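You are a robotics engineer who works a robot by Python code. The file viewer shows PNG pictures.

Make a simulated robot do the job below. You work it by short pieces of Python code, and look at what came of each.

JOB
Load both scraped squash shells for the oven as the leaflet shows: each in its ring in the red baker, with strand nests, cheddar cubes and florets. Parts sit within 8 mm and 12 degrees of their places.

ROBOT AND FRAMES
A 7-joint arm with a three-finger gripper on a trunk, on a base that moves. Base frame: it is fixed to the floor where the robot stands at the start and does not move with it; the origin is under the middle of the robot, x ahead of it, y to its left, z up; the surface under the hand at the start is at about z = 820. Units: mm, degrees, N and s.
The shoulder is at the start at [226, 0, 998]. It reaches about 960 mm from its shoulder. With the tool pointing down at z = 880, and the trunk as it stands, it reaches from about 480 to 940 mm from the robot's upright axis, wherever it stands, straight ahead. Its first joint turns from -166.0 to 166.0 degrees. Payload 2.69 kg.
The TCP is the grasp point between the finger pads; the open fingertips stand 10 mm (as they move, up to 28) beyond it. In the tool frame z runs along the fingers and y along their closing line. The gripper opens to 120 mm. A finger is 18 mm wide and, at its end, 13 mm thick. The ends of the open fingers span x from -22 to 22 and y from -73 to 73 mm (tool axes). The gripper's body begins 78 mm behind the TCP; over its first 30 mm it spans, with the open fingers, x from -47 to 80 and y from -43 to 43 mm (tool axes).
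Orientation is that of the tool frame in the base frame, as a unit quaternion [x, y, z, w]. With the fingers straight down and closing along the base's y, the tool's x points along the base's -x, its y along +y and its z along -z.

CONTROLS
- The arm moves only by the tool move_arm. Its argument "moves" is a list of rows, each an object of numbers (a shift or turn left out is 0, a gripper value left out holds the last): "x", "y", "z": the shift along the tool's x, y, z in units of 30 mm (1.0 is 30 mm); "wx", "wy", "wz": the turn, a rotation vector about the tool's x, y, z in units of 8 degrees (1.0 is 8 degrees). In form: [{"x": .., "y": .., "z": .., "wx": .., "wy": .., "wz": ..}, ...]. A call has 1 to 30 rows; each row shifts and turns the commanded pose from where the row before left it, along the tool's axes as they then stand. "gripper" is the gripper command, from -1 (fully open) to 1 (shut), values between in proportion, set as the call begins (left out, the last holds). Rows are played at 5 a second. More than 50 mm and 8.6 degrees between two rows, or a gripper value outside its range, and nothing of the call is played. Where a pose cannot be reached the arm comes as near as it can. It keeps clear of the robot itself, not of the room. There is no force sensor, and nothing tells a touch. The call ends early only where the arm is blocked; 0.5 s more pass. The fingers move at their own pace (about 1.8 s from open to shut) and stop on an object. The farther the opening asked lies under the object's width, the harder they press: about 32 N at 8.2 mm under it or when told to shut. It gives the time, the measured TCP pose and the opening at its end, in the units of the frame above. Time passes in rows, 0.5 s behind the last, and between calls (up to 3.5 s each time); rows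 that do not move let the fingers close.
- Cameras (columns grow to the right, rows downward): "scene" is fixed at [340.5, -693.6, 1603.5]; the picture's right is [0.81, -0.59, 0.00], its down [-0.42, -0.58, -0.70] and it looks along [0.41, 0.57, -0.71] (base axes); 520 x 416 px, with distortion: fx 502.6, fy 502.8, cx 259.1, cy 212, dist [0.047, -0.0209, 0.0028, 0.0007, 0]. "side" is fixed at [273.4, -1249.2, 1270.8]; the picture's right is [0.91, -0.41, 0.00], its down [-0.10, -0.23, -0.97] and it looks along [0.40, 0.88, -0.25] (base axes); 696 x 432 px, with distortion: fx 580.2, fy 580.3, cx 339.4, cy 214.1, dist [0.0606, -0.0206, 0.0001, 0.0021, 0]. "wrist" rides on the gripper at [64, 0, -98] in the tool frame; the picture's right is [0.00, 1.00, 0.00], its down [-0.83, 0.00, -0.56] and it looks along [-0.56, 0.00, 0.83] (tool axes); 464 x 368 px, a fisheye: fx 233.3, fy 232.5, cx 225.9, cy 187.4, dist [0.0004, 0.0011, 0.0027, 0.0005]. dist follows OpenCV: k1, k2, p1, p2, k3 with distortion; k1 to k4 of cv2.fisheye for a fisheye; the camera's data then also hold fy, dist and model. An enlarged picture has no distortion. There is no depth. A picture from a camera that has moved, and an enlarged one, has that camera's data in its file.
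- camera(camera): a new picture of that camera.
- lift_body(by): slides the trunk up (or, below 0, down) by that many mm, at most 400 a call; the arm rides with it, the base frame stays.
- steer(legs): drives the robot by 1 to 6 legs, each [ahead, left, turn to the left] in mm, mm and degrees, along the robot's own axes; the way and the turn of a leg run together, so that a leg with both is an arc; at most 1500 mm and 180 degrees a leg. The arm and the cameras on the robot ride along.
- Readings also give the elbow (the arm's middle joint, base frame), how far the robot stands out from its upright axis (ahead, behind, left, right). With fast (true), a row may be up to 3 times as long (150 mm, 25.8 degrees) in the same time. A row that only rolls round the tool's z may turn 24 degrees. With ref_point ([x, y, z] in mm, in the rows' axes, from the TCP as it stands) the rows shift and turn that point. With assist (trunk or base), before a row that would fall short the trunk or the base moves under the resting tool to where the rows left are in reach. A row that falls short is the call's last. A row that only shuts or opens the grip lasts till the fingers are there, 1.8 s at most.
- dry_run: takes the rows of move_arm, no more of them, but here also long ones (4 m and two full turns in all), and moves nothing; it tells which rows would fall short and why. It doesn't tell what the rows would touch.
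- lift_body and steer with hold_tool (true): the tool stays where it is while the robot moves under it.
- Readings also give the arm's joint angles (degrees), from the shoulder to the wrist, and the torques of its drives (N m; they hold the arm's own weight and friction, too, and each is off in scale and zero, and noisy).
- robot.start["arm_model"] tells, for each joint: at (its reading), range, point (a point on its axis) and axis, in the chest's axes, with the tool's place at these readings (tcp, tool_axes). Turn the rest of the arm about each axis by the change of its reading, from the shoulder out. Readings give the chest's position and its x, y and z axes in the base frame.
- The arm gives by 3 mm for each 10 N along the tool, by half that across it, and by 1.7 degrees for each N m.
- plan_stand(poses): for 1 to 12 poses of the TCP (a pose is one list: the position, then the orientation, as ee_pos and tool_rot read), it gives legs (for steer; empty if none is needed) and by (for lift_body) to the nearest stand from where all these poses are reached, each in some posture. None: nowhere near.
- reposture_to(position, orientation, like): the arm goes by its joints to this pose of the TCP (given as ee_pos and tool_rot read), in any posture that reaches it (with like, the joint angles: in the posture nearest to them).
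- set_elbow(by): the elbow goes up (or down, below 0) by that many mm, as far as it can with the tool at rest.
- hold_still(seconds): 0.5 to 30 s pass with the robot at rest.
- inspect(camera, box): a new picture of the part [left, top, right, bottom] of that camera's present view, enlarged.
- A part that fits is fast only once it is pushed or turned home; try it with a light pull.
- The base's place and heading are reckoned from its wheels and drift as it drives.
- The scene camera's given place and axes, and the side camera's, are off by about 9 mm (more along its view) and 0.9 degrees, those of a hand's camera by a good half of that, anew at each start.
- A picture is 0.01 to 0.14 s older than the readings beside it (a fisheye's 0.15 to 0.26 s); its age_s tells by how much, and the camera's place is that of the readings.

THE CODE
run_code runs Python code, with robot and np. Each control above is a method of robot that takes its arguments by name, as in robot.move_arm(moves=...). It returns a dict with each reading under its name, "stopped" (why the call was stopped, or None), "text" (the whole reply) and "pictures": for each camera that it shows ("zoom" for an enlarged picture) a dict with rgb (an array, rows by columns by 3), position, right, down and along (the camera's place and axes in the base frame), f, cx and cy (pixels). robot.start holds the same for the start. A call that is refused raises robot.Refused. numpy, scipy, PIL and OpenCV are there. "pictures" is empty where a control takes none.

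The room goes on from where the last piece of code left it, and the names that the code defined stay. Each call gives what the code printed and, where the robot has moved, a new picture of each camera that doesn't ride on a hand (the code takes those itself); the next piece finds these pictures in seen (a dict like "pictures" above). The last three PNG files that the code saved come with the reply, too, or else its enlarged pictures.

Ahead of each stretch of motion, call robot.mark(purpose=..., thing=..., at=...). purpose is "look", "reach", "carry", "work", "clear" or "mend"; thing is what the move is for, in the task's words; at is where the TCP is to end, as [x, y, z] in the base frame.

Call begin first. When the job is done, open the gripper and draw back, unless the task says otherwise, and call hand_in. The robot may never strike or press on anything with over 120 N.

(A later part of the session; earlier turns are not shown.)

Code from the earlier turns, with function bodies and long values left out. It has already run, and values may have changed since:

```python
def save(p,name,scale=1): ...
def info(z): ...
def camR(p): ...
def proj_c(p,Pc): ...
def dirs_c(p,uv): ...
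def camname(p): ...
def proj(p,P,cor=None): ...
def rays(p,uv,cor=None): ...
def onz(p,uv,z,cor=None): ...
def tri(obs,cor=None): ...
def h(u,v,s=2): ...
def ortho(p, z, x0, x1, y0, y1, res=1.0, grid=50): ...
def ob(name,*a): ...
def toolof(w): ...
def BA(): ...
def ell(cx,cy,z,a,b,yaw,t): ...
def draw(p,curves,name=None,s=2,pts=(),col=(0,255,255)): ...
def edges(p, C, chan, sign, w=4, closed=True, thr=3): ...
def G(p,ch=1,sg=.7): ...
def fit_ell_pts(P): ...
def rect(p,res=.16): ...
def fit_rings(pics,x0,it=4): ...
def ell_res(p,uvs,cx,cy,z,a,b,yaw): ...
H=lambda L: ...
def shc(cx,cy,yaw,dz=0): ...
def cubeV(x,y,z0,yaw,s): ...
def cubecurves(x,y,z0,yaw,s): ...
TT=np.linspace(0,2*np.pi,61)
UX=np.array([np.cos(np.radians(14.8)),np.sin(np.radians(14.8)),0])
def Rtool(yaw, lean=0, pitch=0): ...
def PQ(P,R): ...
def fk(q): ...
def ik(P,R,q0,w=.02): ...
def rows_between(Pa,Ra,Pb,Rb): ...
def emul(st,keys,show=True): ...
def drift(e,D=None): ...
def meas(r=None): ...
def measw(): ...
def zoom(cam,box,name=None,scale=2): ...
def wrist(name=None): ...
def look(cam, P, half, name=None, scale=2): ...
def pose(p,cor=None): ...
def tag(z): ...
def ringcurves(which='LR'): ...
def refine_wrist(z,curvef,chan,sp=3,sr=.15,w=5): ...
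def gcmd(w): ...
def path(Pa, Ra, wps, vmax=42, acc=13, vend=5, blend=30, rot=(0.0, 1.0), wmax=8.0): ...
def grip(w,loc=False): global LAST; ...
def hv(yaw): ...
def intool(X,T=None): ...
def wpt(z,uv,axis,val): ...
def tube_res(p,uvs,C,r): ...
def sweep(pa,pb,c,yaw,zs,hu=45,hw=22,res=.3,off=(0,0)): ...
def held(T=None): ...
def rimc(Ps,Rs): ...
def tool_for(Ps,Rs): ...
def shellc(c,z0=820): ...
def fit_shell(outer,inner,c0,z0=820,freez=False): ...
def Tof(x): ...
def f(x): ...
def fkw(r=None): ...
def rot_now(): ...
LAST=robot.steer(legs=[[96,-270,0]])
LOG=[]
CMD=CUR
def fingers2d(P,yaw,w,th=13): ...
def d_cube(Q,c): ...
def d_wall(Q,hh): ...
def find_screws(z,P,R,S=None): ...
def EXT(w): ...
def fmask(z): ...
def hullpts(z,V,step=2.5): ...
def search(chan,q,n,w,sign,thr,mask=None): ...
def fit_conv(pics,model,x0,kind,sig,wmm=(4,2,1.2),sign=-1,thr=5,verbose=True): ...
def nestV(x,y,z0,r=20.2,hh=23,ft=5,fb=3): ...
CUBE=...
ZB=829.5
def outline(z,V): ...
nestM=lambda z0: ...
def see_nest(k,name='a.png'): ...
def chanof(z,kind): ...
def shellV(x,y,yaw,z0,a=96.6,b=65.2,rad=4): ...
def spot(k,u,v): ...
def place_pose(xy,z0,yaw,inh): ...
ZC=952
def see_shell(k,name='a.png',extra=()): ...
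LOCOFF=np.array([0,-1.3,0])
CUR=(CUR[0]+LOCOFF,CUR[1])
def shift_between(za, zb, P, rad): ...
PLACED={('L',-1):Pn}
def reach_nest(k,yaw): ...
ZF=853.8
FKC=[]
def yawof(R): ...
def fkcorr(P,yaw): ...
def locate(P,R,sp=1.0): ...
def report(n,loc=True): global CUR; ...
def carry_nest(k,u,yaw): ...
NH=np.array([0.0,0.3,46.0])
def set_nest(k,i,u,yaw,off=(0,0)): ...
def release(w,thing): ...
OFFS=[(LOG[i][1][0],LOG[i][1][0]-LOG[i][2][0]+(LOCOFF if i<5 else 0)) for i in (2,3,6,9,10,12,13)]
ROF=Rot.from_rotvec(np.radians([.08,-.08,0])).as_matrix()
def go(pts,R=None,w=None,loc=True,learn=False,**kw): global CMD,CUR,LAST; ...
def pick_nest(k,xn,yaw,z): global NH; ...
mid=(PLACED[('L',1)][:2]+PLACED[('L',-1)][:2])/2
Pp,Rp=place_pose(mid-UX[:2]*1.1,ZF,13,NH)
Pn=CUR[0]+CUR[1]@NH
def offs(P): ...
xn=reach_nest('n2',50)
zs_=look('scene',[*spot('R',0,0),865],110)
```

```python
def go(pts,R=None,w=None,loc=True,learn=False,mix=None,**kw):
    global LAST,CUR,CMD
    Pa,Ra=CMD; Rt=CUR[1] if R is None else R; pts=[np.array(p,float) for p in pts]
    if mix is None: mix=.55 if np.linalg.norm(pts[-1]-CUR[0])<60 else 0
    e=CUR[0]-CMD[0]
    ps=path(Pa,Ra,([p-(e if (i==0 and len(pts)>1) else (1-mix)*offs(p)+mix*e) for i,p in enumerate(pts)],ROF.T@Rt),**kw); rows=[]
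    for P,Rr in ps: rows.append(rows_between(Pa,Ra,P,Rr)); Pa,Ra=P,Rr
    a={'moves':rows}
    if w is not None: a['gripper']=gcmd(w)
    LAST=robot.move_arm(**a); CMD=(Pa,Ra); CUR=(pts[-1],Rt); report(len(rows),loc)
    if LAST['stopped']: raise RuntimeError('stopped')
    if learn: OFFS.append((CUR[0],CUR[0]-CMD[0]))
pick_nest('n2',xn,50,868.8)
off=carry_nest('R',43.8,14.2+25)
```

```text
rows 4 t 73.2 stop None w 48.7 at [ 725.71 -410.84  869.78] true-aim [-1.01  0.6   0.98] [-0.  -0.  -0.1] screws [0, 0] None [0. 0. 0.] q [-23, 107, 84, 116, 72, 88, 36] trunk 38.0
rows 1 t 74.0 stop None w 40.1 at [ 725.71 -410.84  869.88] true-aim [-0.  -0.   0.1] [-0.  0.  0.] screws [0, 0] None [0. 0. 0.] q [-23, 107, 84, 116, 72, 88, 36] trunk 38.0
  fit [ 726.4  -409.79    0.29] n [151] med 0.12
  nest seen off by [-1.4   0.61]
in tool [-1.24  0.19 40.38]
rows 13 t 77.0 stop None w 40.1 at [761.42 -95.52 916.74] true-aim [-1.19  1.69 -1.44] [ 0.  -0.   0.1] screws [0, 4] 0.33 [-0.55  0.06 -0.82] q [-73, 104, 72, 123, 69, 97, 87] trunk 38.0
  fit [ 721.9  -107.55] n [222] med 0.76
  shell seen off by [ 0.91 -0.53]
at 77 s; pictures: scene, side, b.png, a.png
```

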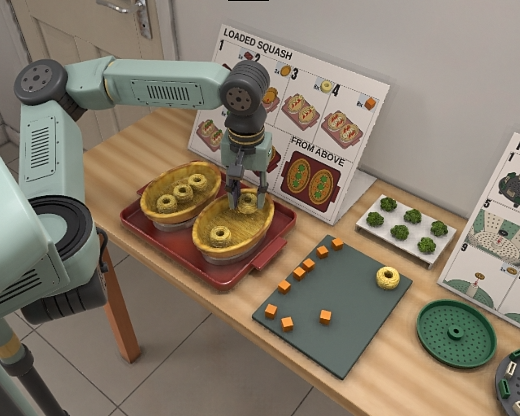

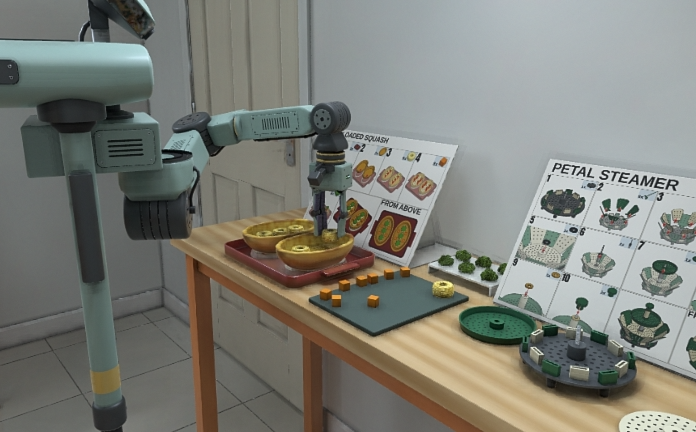

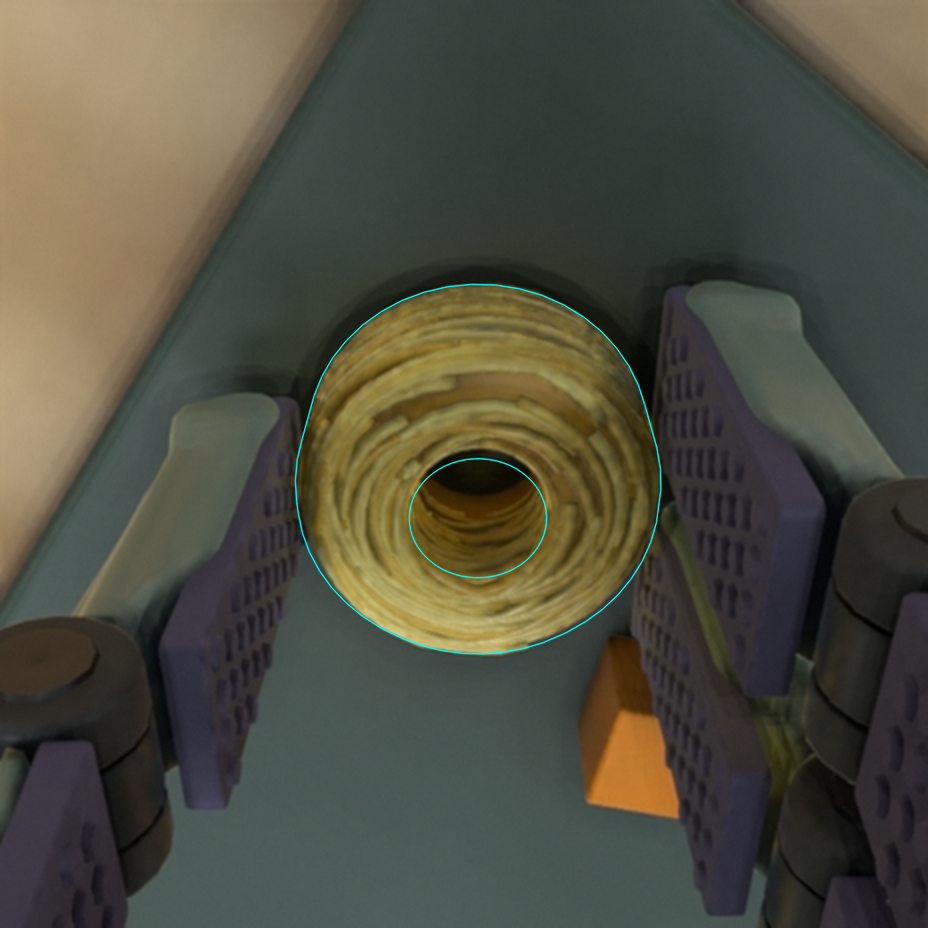

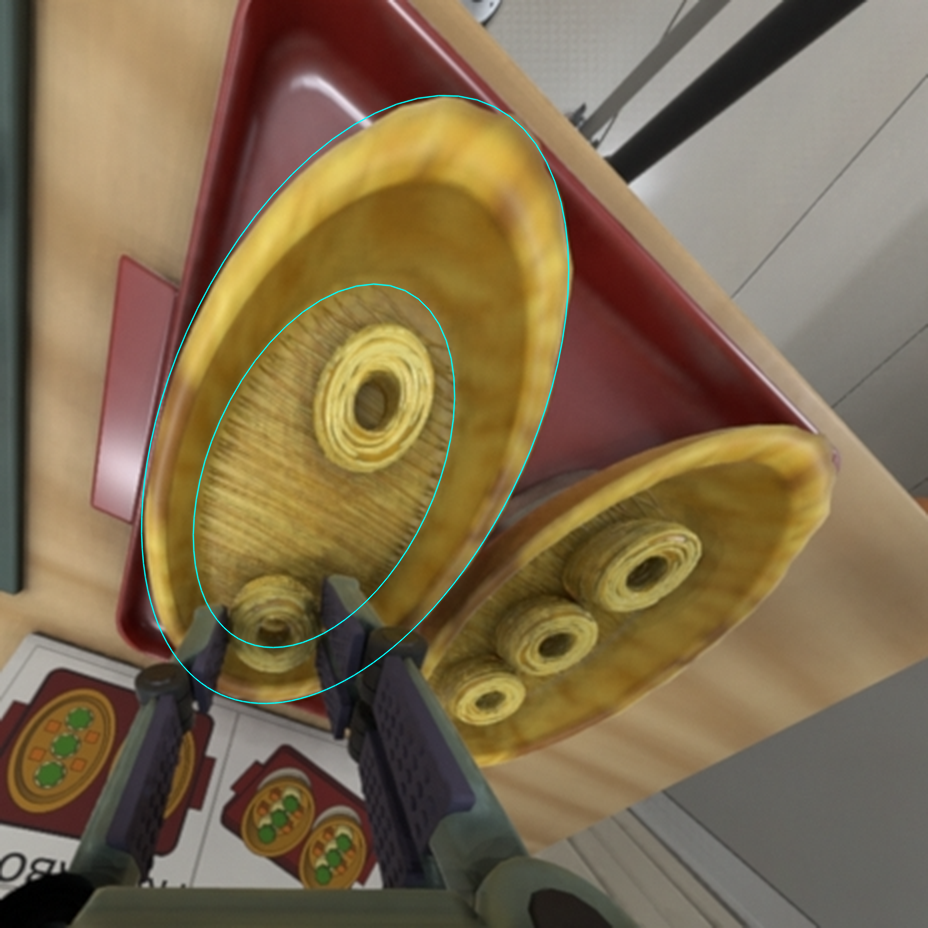

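```python
NH=np.array([-1.0,.2,39.9])
set_nest('R',1,43.8,14.2+25,off=(.4,-.2))
z=look('wrist',PLACED[('R',1)]+[0,0,12],55,'b.png')
release(45,'strand nest in the right squash shell'); OFFS.append((CUR[0],CUR[0]-CMD[0]))
xn=reach_nest('n6',15)
zs_=look('scene',[*spot('R',0,0),865],110); draw(zs_,[outline(zs_,nestM(ZF)([*P[:2],0])) for P in PLACED.values()],'c.png')
```

```text
screw fix doubtful [ 0.01 -1.99  1.78] 1.91
rows 4 t 78.3 stop None w 40.1 at [761.72 -97.21 892.89] true-aim [-1.48  0.05 -0.81] [ 0.1 -0.1  0.1] screws [0, 0] None [0. 0. 0.] q [-73, 103, 75, 124, 71, 95, 87] trunk 38.0
nest [762.45 -96.38 852.99] aim [763.45 -96.27]
  screw fix doubtful [ 0.37 -0.5   1.58] 2.05
rows 1 t 78.8 stop None w 45.4 at [761.82 -97.86 892.89] true-aim [ 0.1  -0.65  0.  ] [-0.1  0.  -0. ] screws [0, 0] None [0. 0. 0.] q [-73, 103, 75, 124, 71, 95, 87] trunk 38.0
rows 12 t 81.7 stop None w 45.4 at [ 882.41 -369.49  894.61] true-aim [ 0.11  0.31 -0.39] [-0.1  0.  -0.1] screws [0, 4] 0.27 [ 1.07 -0.34  1.81] q [-23, 105, 86, 91, 75, 94, 96] trunk 38.0
  fit [ 882.64 -369.32    0.07] n [232] med 0.09
  nest seen off by [0.34 0.48]
at 82 s; pictures: scene, side, b.png, a.png, c.png
```

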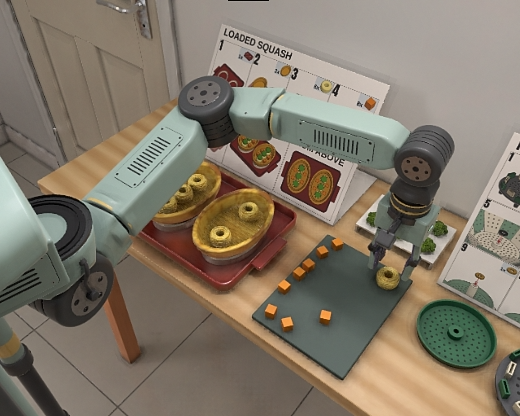

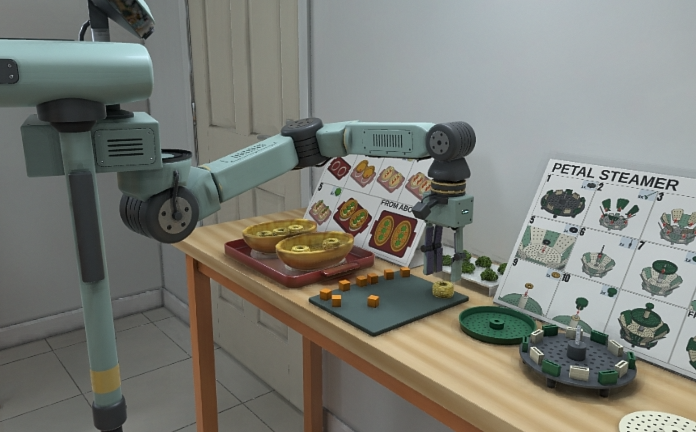

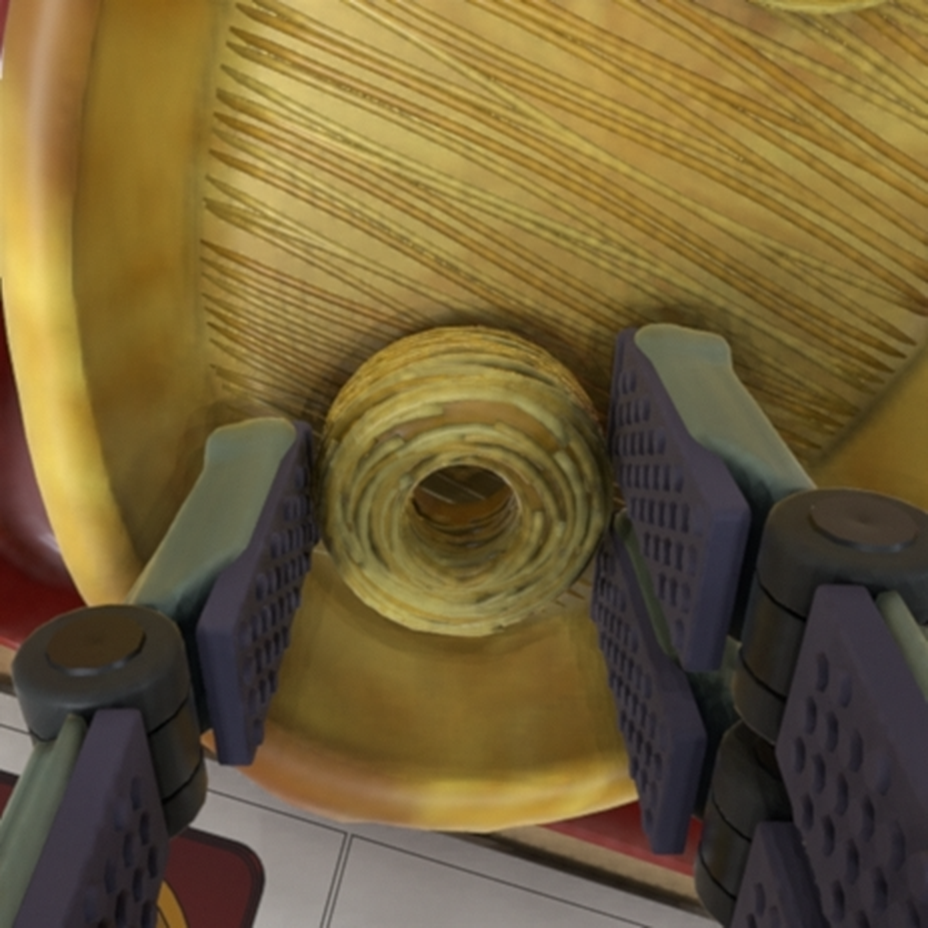

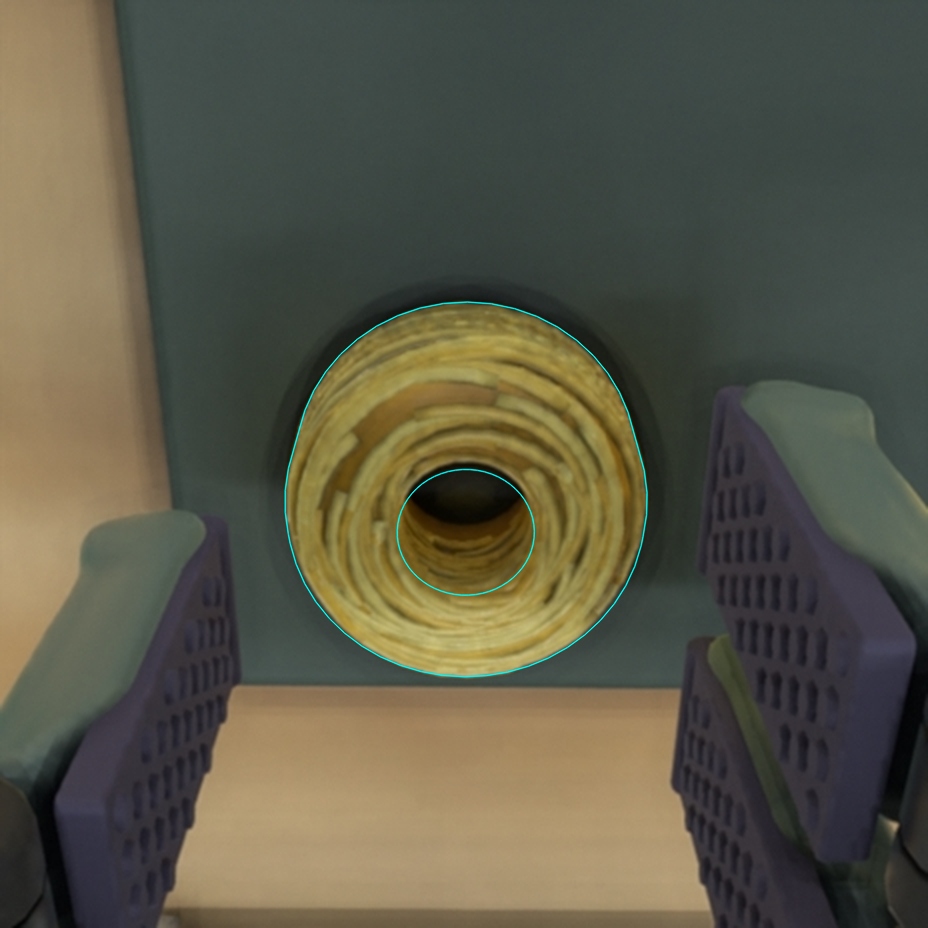

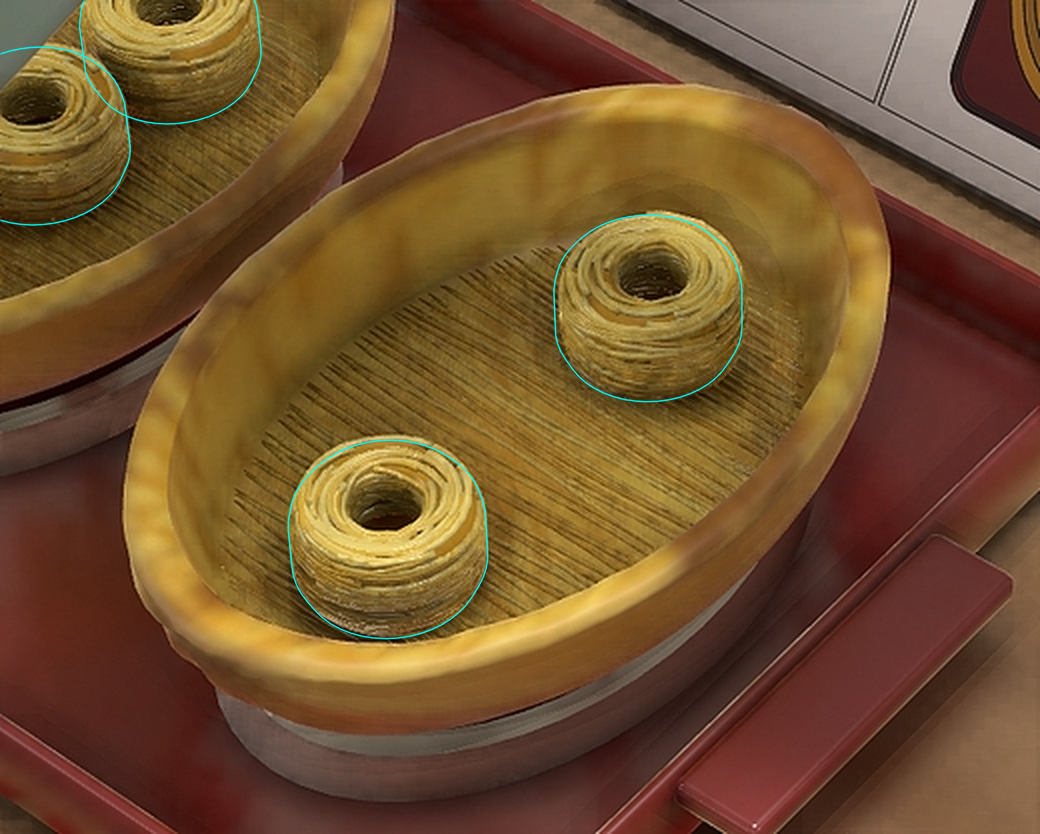

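```python
CH=np.mean([l[4]['chest position'] for l in LOG],0); CA=np.mean([np.array(l[4]['chest axes']).T for l in LOG],0); U_,_,V_=np.linalg.svd(CA); CA=U_@V_; print(CH,np.std([l[4]['chest position'] for l in LOG],0))
good=[p for p,_,_ in FKC]
def fkw(r=None):
    r=r or LAST; p,Rf,_=fk(np.array(r['joint angles'])); return CA@p+CH+[0,0,38.0-r['trunk travel left (down, up)'][1]],CA@Rf
new=[]
for i,(aim,cur,cmd,m,r,ep,loc) in enumerate(LOG):
    Pt=cur[0]+(LOCOFF if i<5 else 0)
    if any(np.allclose(Pt,g) for g in good): new.append((Pt,yawof(cur[1]),fkw(r)[0]-Pt)); print(Pt.round(0),round(new[-1][1]),new[-1][2])
FKC=new
report(0); xn=see_nest('n6',None)
PLACED[('R',1)][:2]+=[.9,.2]
pick_nest('n6',xn,15,866.5)
mid=(PLACED[('R',1)][:2]+PLACED[('R',-1)][:2])/2; print(mid,spot('R',0,0))
Pp,Rp=place_pose(mid,ZF,14.5,NH)
robot.mark(purpose='carry',thing='strand nest into the right squash shell',at=Pp.round(0).tolist())
go([[*CUR[0][:2],ZC],[*Pp[:2],ZC],Pp+[0,0,28]],Rp,blend=[45,28],rot=(.15,.85))
z=look('wrist',[*mid,875],75); draw(z,[ell(*P[:2],ZF+21,7.5,7.5,0,TT) for P in PLACED.values()]+[outline(z,nestM(ZF)([*P[:2],0])) for P in PLACED.values()],'a.png')
```

```text
[ 285.45 -152.08  998.15] [0.78 0.44 0.96]
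[ 752. -299.  986.] 15 [-2.23 -0.45  0.86]
[ 795. -313.  898.] 5 [-3.01 -1.15  1.13]
[ 794. -311.  869.] 5 [-3.11 -1.16  0.82]
[ 795. -311.  870.] 5 [-3.2  -1.04  0.78]
[644.  20. 915.] -12 [-4.71 -0.63  2.9 ]
[642.  21. 895.] -12 [-5.15 -0.67  2.4 ]
[642.  21. 894.] -12 [-4.93 -0.58  2.69]
[729.  41. 920.] 38 [-3.17 -0.72  0.33]
[726.  39. 901.] 38 [-2.55 -0.51  0.01]
[726.  40. 899.] 38 [-3.2  -0.36  0.12]
[ 799. -378.  895.] 13 [-2.67 -1.16  1.54]
[ 799. -376.  865.] 13 [-2.96 -1.07  1.27]
[ 798. -376.  865.] 13 [-2.9  -1.08  1.25]
[685.  31. 917.] 13 [-4.19 -0.92  1.22]
[685.  30. 890.] 13 [-3.76 -1.    1.55]
[685.  30. 889.] 13 [-3.86 -0.66  1.98]
[ 860. -312.  895.] 0 [-3.55 -1.54  0.32]
[ 859. -312.  869.] 0 [-3.37 -1.22 -0.17]
[ 859. -312.  869.] 0 [-3.52 -1.29 -0.11]
[ 682. -117.  916.] -11 [-4.53 -0.44  0.45]
[ 682. -119.  894.] -11 [-4.24 -0.65  0.09]
[ 682. -119.  894.] -11 [-4.45 -0.66  0.51]
rows 0 t 81.7 stop None w 45.4 at [ 882.63 -369.27  894.62] true-aim [0.23 0.22 0.01] [ 0. -0.  0.] screws [0, 4] 0.24 [-0.42  0.57  1.28] q [-23, 105, 86, 91, 75, 94, 96] trunk 38.0
  fit [ 882.83 -369.17    0.06] n [232] med 0.09
  nest seen off by [0.53 0.63]
rows 4 t 82.7 stop None w 49.3 at [ 882.58 -368.53  865.42] true-aim [-0.26  0.64 -1.08] [-0.1 -0.  -0.1] screws [0, 4] 0.23 [-0.34  0.45  0.82] q [-23, 103, 88, 92, 77, 92, 96] trunk 38.0
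rows 1 t 83.5 stop None w 39.5 at [ 882.57 -368.5   865.49] true-aim [-0.01  0.03  0.08] [ 0. -0.  0.] screws [0, 4] 0.23 [-0.35  0.48  0.9 ] q [-23, 103, 88, 92, 77, 92, 96] trunk 38.0
  fit [ 882.   -368.21    0.06] n [112] med 0.09
  nest seen off by [-0.3   1.59]
in tool [ 0.49  0.49 35.99]
[ 721.69 -107.36] [ 720.99 -107.02]
rows 13 t 86.6 stop None w 39.5 at [ 723.02 -107.32  917.87] true-aim [0.73 0.4  0.08] [ 0.1 -0.1 -0.1] screws [4, 4] 0.26 [-1.18 -0.17 -0.28] q [-76, 103, 68, 130, 66, 98, 108] trunk 38.0
at 87 s; pictures: scene, side, b.png, a.png
```

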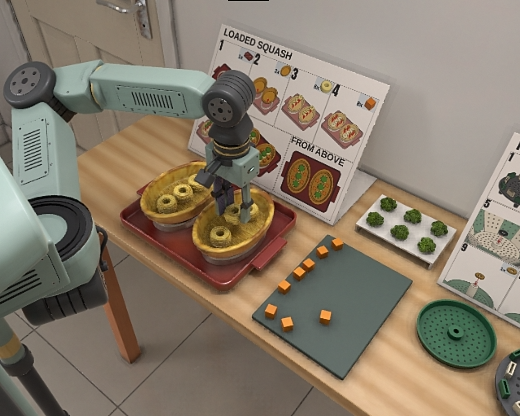

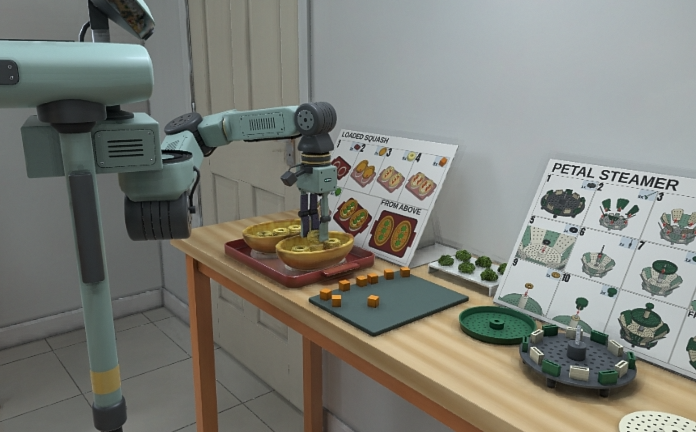

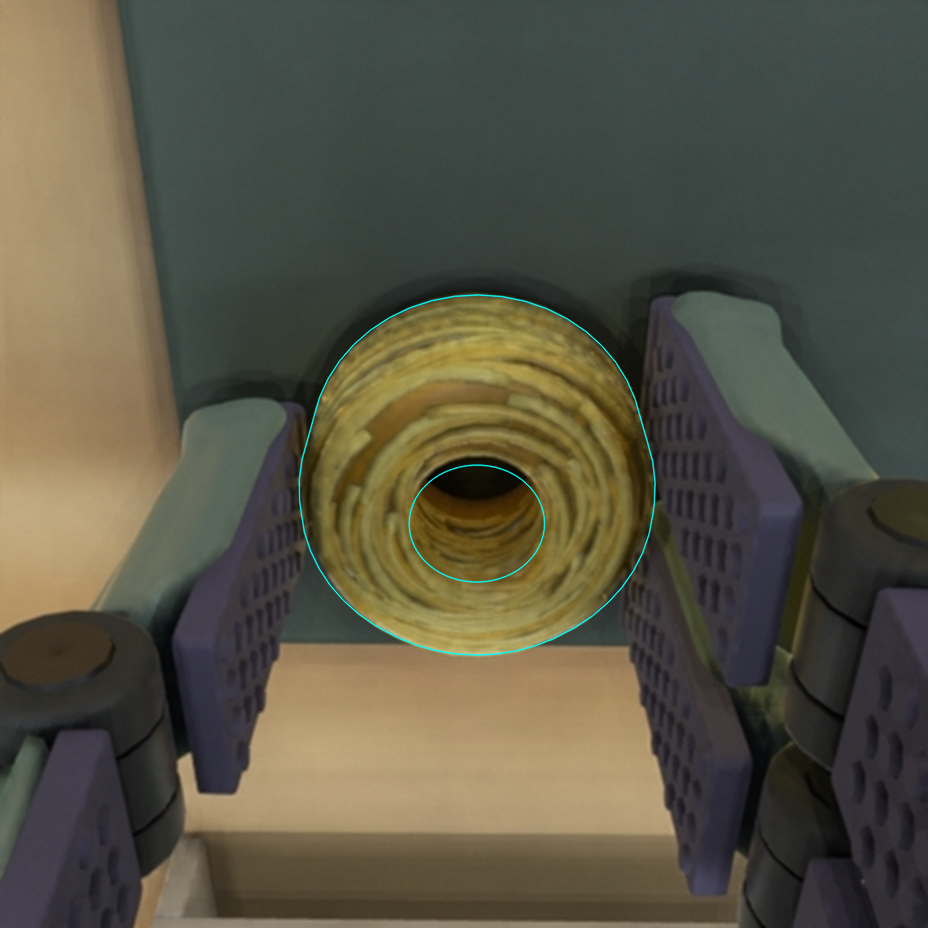

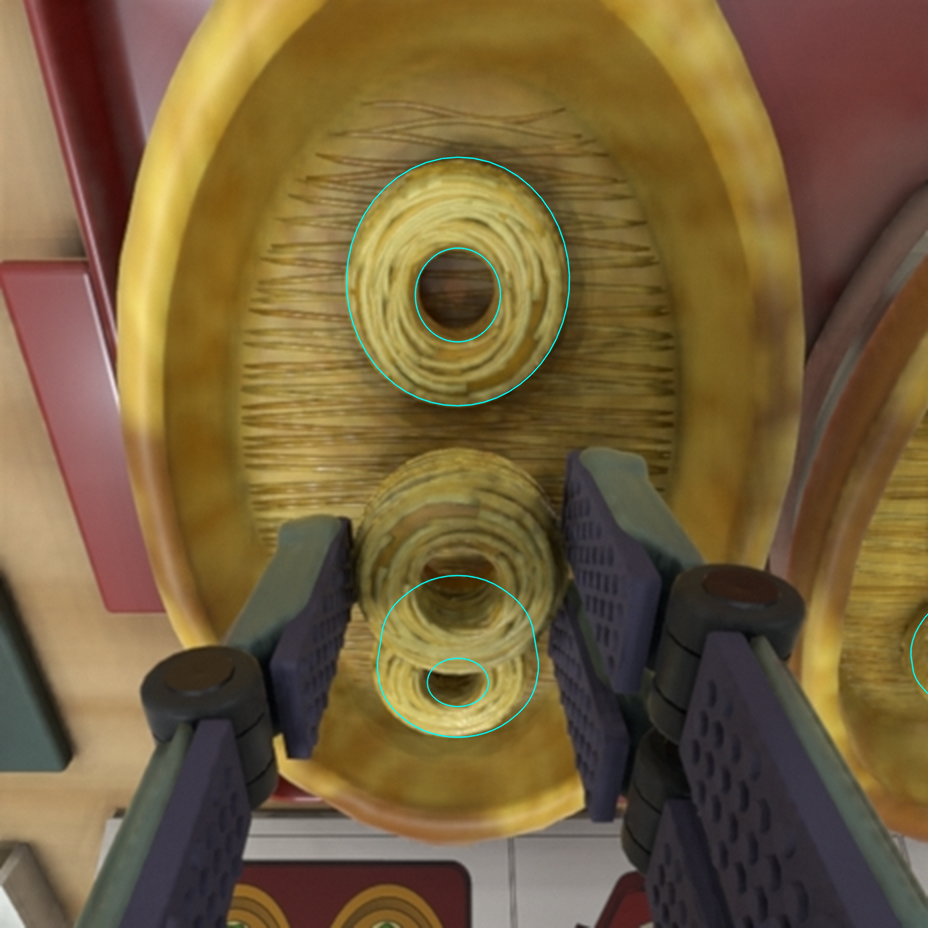

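```python
go([Pp],Rp,acc=7,vend=3); Pn=CUR[0]+CUR[1]@NH; PLACED[('R',0)]=Pn; print(Pn,mid)
z=look('wrist',[*mid,875],75,'b.png')
release(46,'strand nest in the right squash shell'); OFFS.append((CUR[0],CUR[0]-CMD[0]))
left=dict(CUBE)
for k in ['c6','c5','c7','c8','c3','c4','c1','c2']:
    c=left.pop(k); out=[]
    for j in range(-1,3):
        yaw=c[2]%90+90*j
        if not left: break
        Q=np.r_[fingers2d(c,yaw,26),fingers2d(c,yaw,16.3)]; d={m:d_cube(Q,cc).min() for m,cc in left.items()}; m=min(d,key=d.get); out.append('%.0f: %s %.1f'%(yaw,m,d[m]))
    print(k,out)
for name,(u,v,yaw) in {'S':(-21.5,-29.3,0),'S0':(-22.4,-30.6,0),'L':(22.4,30.0,90),'L0':(22.4,30.6,90)}.items():
    print(name,[round(float(d_wall(fingers2d([u,v],yaw,w),26).min()),1) for w in (16.3,21,24)])
```

```text
rows 4 t 87.6 stop None w 39.5 at [ 722.31 -107.17  890.59] true-aim [0.02 0.54 0.8 ] [ 0.1 -0.1 -0.1] screws [4, 4] 0.22 [-0.32  0.25 -0.32] q [-76, 101, 72, 132, 70, 96, 107] trunk 38.0
[ 721.79 -106.77  854.59] [ 721.69 -107.36]
rows 1 t 88.2 stop None w 46.1 at [ 722.11 -107.49  889.49] true-aim [-0.21 -0.32 -1.09] [-0.1 -0.   0. ] screws [4, 4] 0.26 [-0.14  0.16 -0.24] q [-76, 101, 72, 132, 70, 96, 107] trunk 38.0
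c6 ['-86: c5 -6.4', '4: c5 2.7', '94: c5 -6.4', '184: c5 -2.6']
c5 ['-82: c4 7.8', '8: c4 12.3', '98: c4 7.8', '188: c4 11.8']
c7 ['-10: c8 7.3', '80: c8 3.0', '170: c8 8.4', '260: c8 3.1']
c8 ['-12: c4 124.0', '78: c4 109.8', '168: c4 112.7', '258: c4 114.1']
c3 ['-53: c2 41.8', '37: c2 27.2', '127: c2 29.2', '217: c2 33.5']
c4 ['-81: c1 22.6', '9: c1 32.6', '99: c1 18.9', '189: c1 22.9']
c1 ['-61: c2 15.1', '29: c2 -0.0', '119: c2 2.1', '209: c2 -1.2']
c2 []
S [3.0, 0.8, -0.7]
S0 [1.5, -0.8, -2.2]
L [4.5, 4.8, 4.9]
L0 [3.9, 4.2, 4.3]
at 88 s; pictures: scene, side, b.png
```

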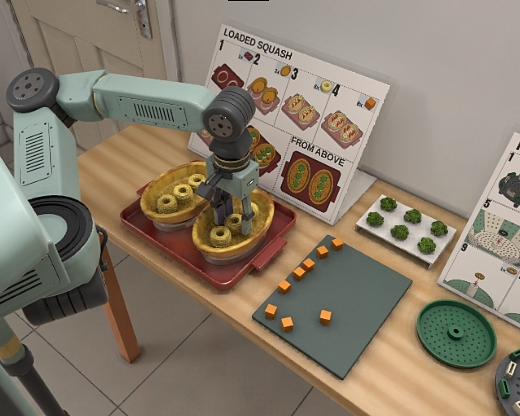

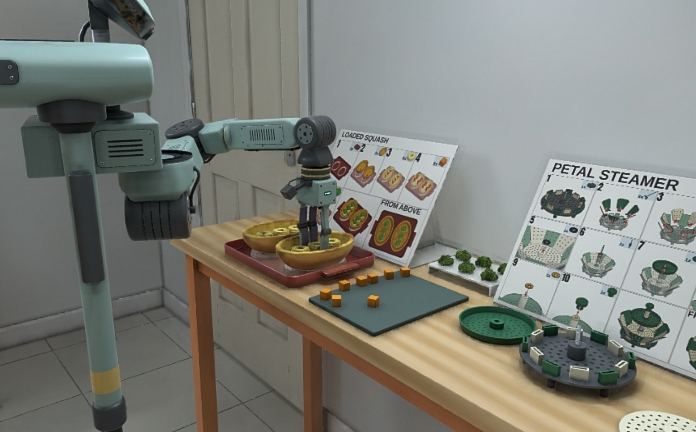

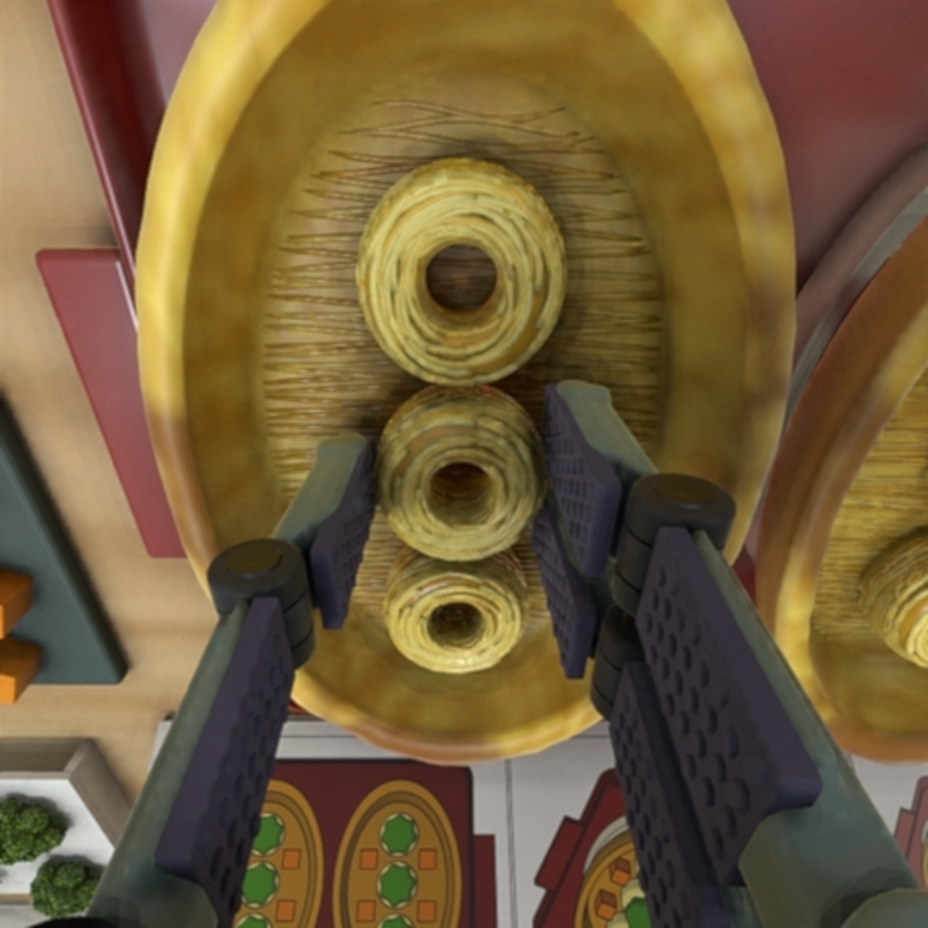

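```python
CS=16.3
cubeM=lambda z0:(lambda x:cubeV(x[0],x[1],z0-x[3]/2,x[2],CS+x[3]))
def see_cube(k,name='a.png',x0=None):
    x0=CUBE[k] if x0 is None else x0
    z=look('wrist',[*x0[:2],838],36); x=fit_conv([z],cubeM(ZB),[*x0,0],'cube',[4,4,6,.5],wmm=(3,2,1,1)); print('  cube seen off by',x[:3]-CUBE[k])
    draw(z,cubecurves(x[0],x[1],ZB,x[2],CS),name); return x[:3]
def reach_cube(k,yaw,zc=ZC-10,w=None):
    robot.mark(purpose='reach',thing='cheddar cube',at=[*CUBE[k][:2].round(0).tolist(),866])
    go([[*CUR[0][:2],zc],[*CUBE[k][:2],zc],[*CUBE[k][:2],886]],Rtool(yaw),blend=[22,45],rot=(.1,.92),w=w)
    return see_cube(k)
xc=reach_cube('c6',3.5)
for k in 'LR':
    zs_=look('scene',[*spot(k,0,0),865],110); draw(zs_,[outline(zs_,nestM(ZF)([*P[:2],0])) for P in PLACED.values()],k+'.png')
```

```text
rows 9 t 90.5 stop None w 46.1 at [ 787.1  -257.98  887.88] true-aim [1.5  0.72 1.88] [-0.2  0.1  0.1] screws [4, 4] 0.27 [ 0.38 -0.33 -0.41] q [-47, 107, 80, 118, 70, 90, 104] trunk 38.0
  fit [ 785.72 -258.65    3.63    0.49] n [189] med 0.1
  cube seen off by [0.12 0.05 0.13]
at 90 s; pictures: scene, side, a.png, L.png, R.png
```

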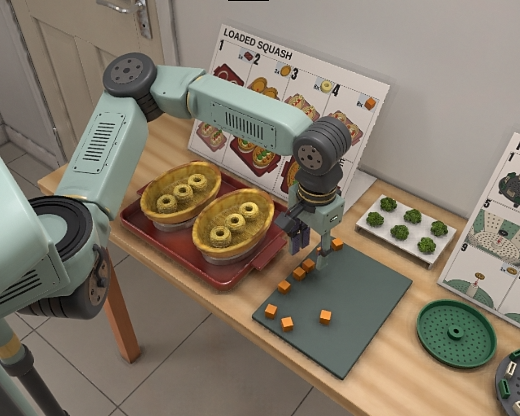

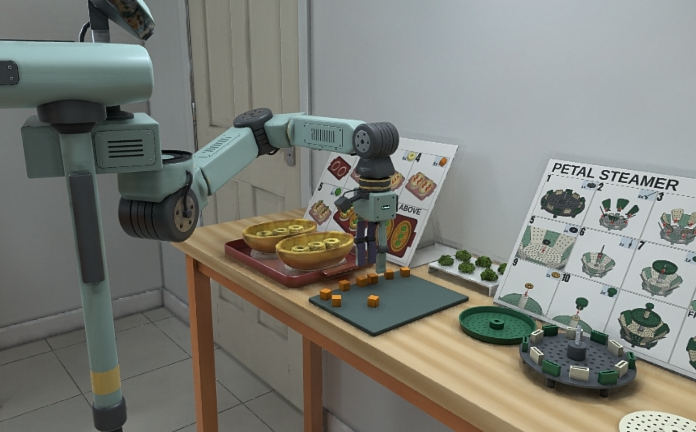

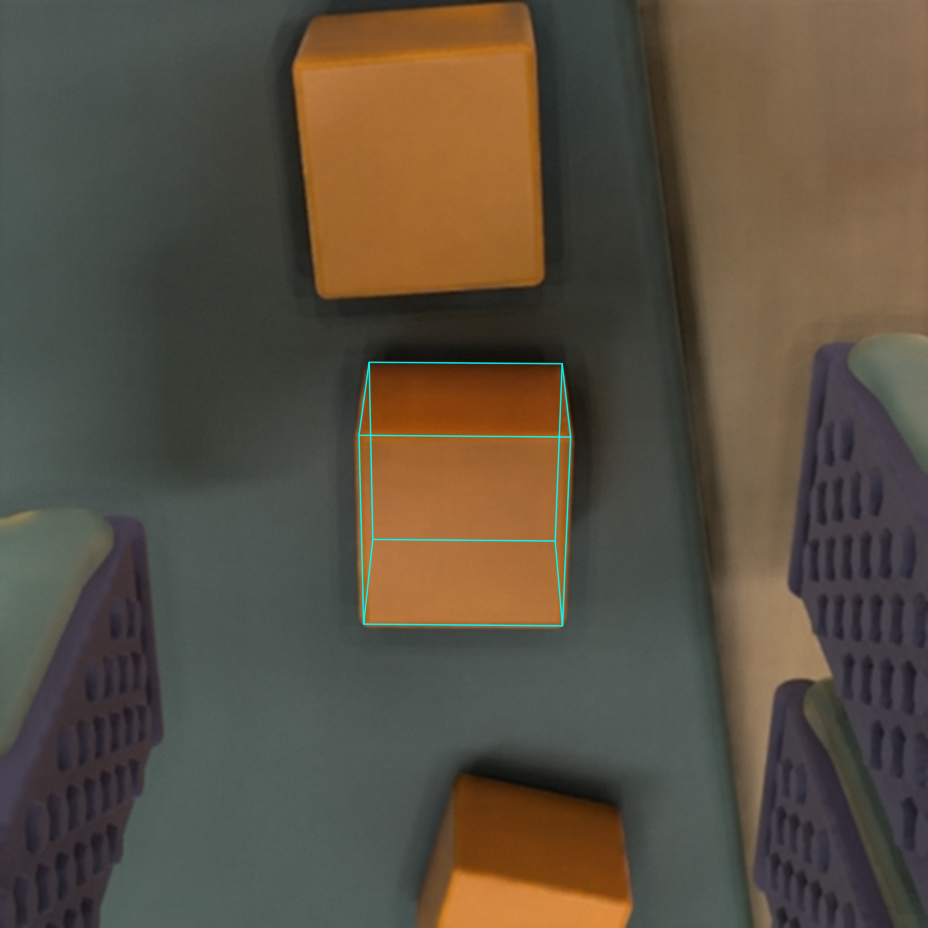

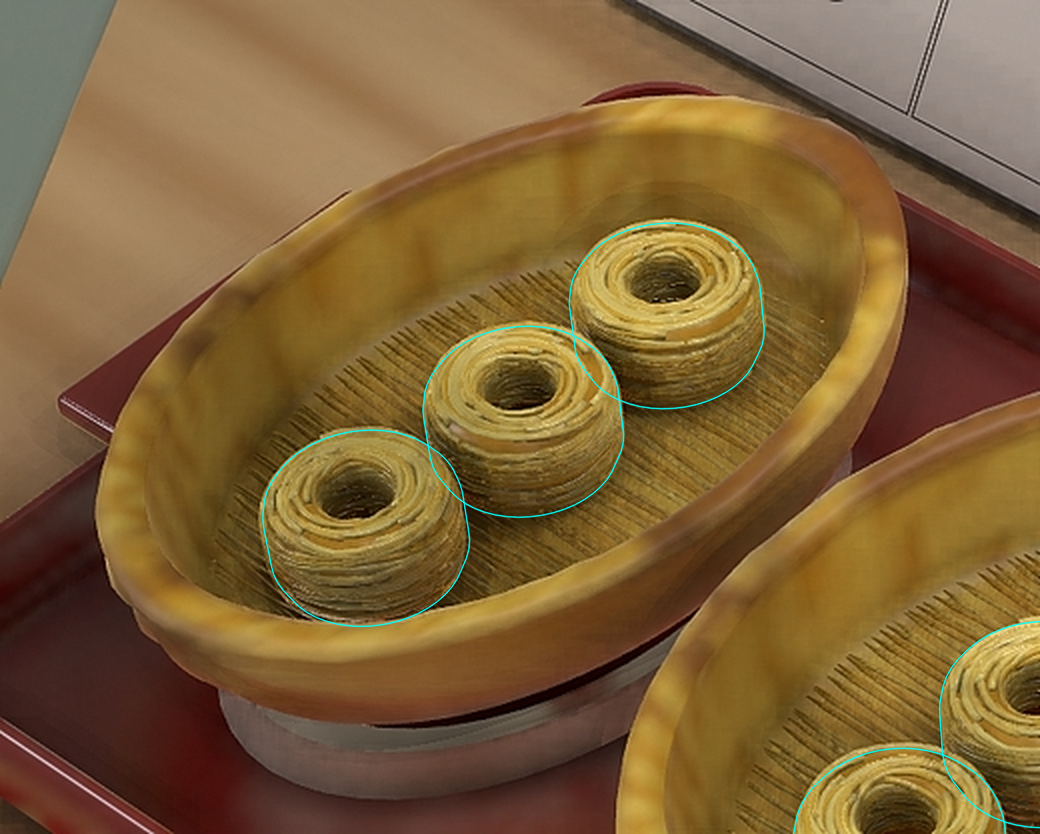

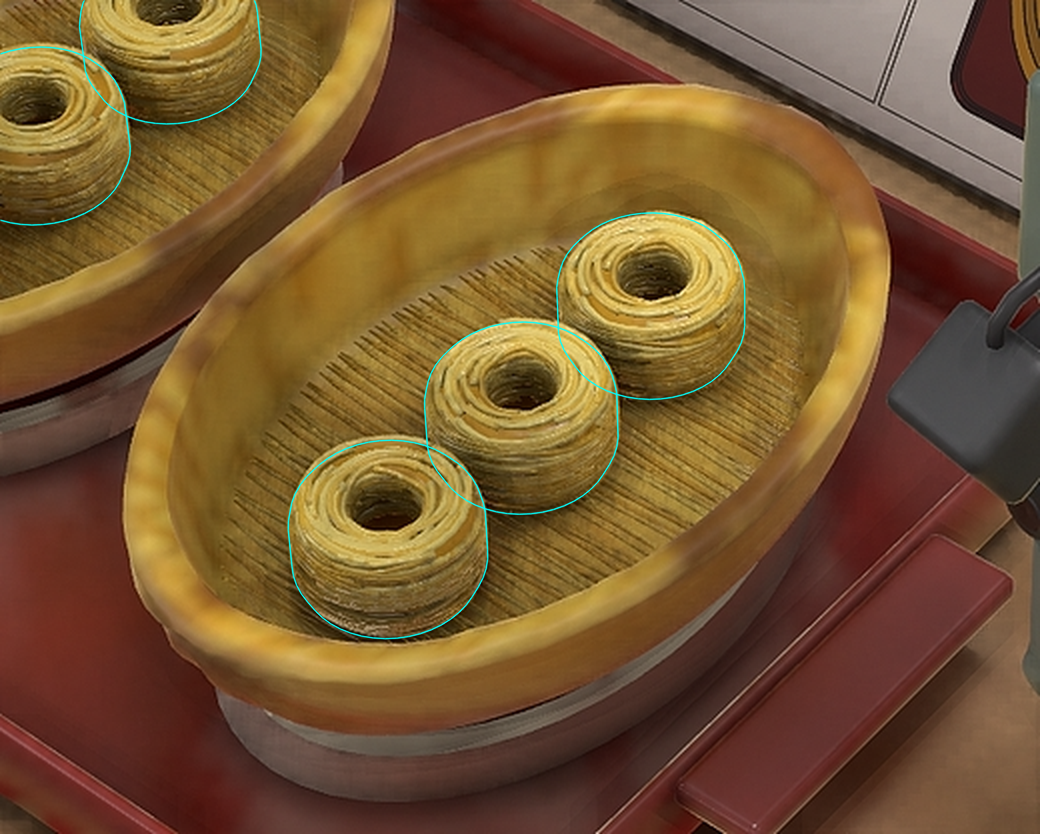

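```python
def pick_cube(k,xc,yaw,z=866.3,w=26):
    global CHd
    yaw=yaw+((xc[2]-yaw+45)%90-45)
    go([[*xc[:2],z]],Rtool(yaw),w=w,learn=True,acc=8,vend=3)
    xc=see_cube(k,None,xc); print('before closing, in tool',intool([*xc[:2],ZB]))
    grip(12.5,loc=True)
    Pc=CUR[0]+CUR[1]@(intool([*xc[:2],ZB])*[1,0,1]); 
    xc=see_cube(k,'b.png',np.array([*Pc[:2],xc[2]+((yawof(CUR[1])-xc[2]+45)%90-45)])); CHd=intool([*xc[:2],ZB]); print('in tool',CHd,'yaw',(xc[2]-yawof(CUR[1])+45)%90-45)
    CHd[1]=0
    assert 14<LAST['grip_width']<18
pick_cube('c6',xc,3.5)
zd=look('side',CUR[0]-[0,0,20],70); e=EXT(LAST['grip_width']); w2=LAST['grip_width']/2
pads=[CUR[0]+np.array(v)@CUR[1].T for v in ([[22,w2,e-20],[22,w2,e],[4,w2,e],[4,w2,e-20]],[[9,-w2-8.5,e-20],[9,-w2-8.5,e],[-9,-w2-8.5,e],[-9,-w2-8.5,e-20]])]
draw(zd,pads,'c.png'); print(e)
```

```text
rows 3 t 91.4 stop None w 26.0 at [ 785.93 -258.27  866.43] true-aim [0.21 0.38 0.13] [-0.2  0.2 -0.1] screws [4, 4] 0.28 [-0.09  0.12 -0.24] q [-47, 106, 82, 119, 72, 89, 103] trunk 38.0
  fit [ 784.71 -258.83    4.21    0.22] n [188] med 0.05
  cube seen off by [-0.89 -0.13  0.71]
before closing, in tool [ 1.14 -0.34 36.94]
rows 1 t 92.2 stop None w 17.0 at [ 785.9  -258.1   866.57] true-aim [-0.03  0.17  0.14] [0. 0. 0.] screws [4, 4] 0.29 [-0.07  0.22  0.04] q [-47, 106, 82, 119, 72, 89, 103] trunk 38.0
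  fit [ 785.44 -258.46    3.57    0.31] n [78] med 0.03
  cube seen off by [-0.16  0.24  0.07]
in tool [ 0.36 -0.22 37.07] yaw -0.013161163481520077
26.60196846579864
at 92 s; pictures: scene, side, b.png, c.png
```

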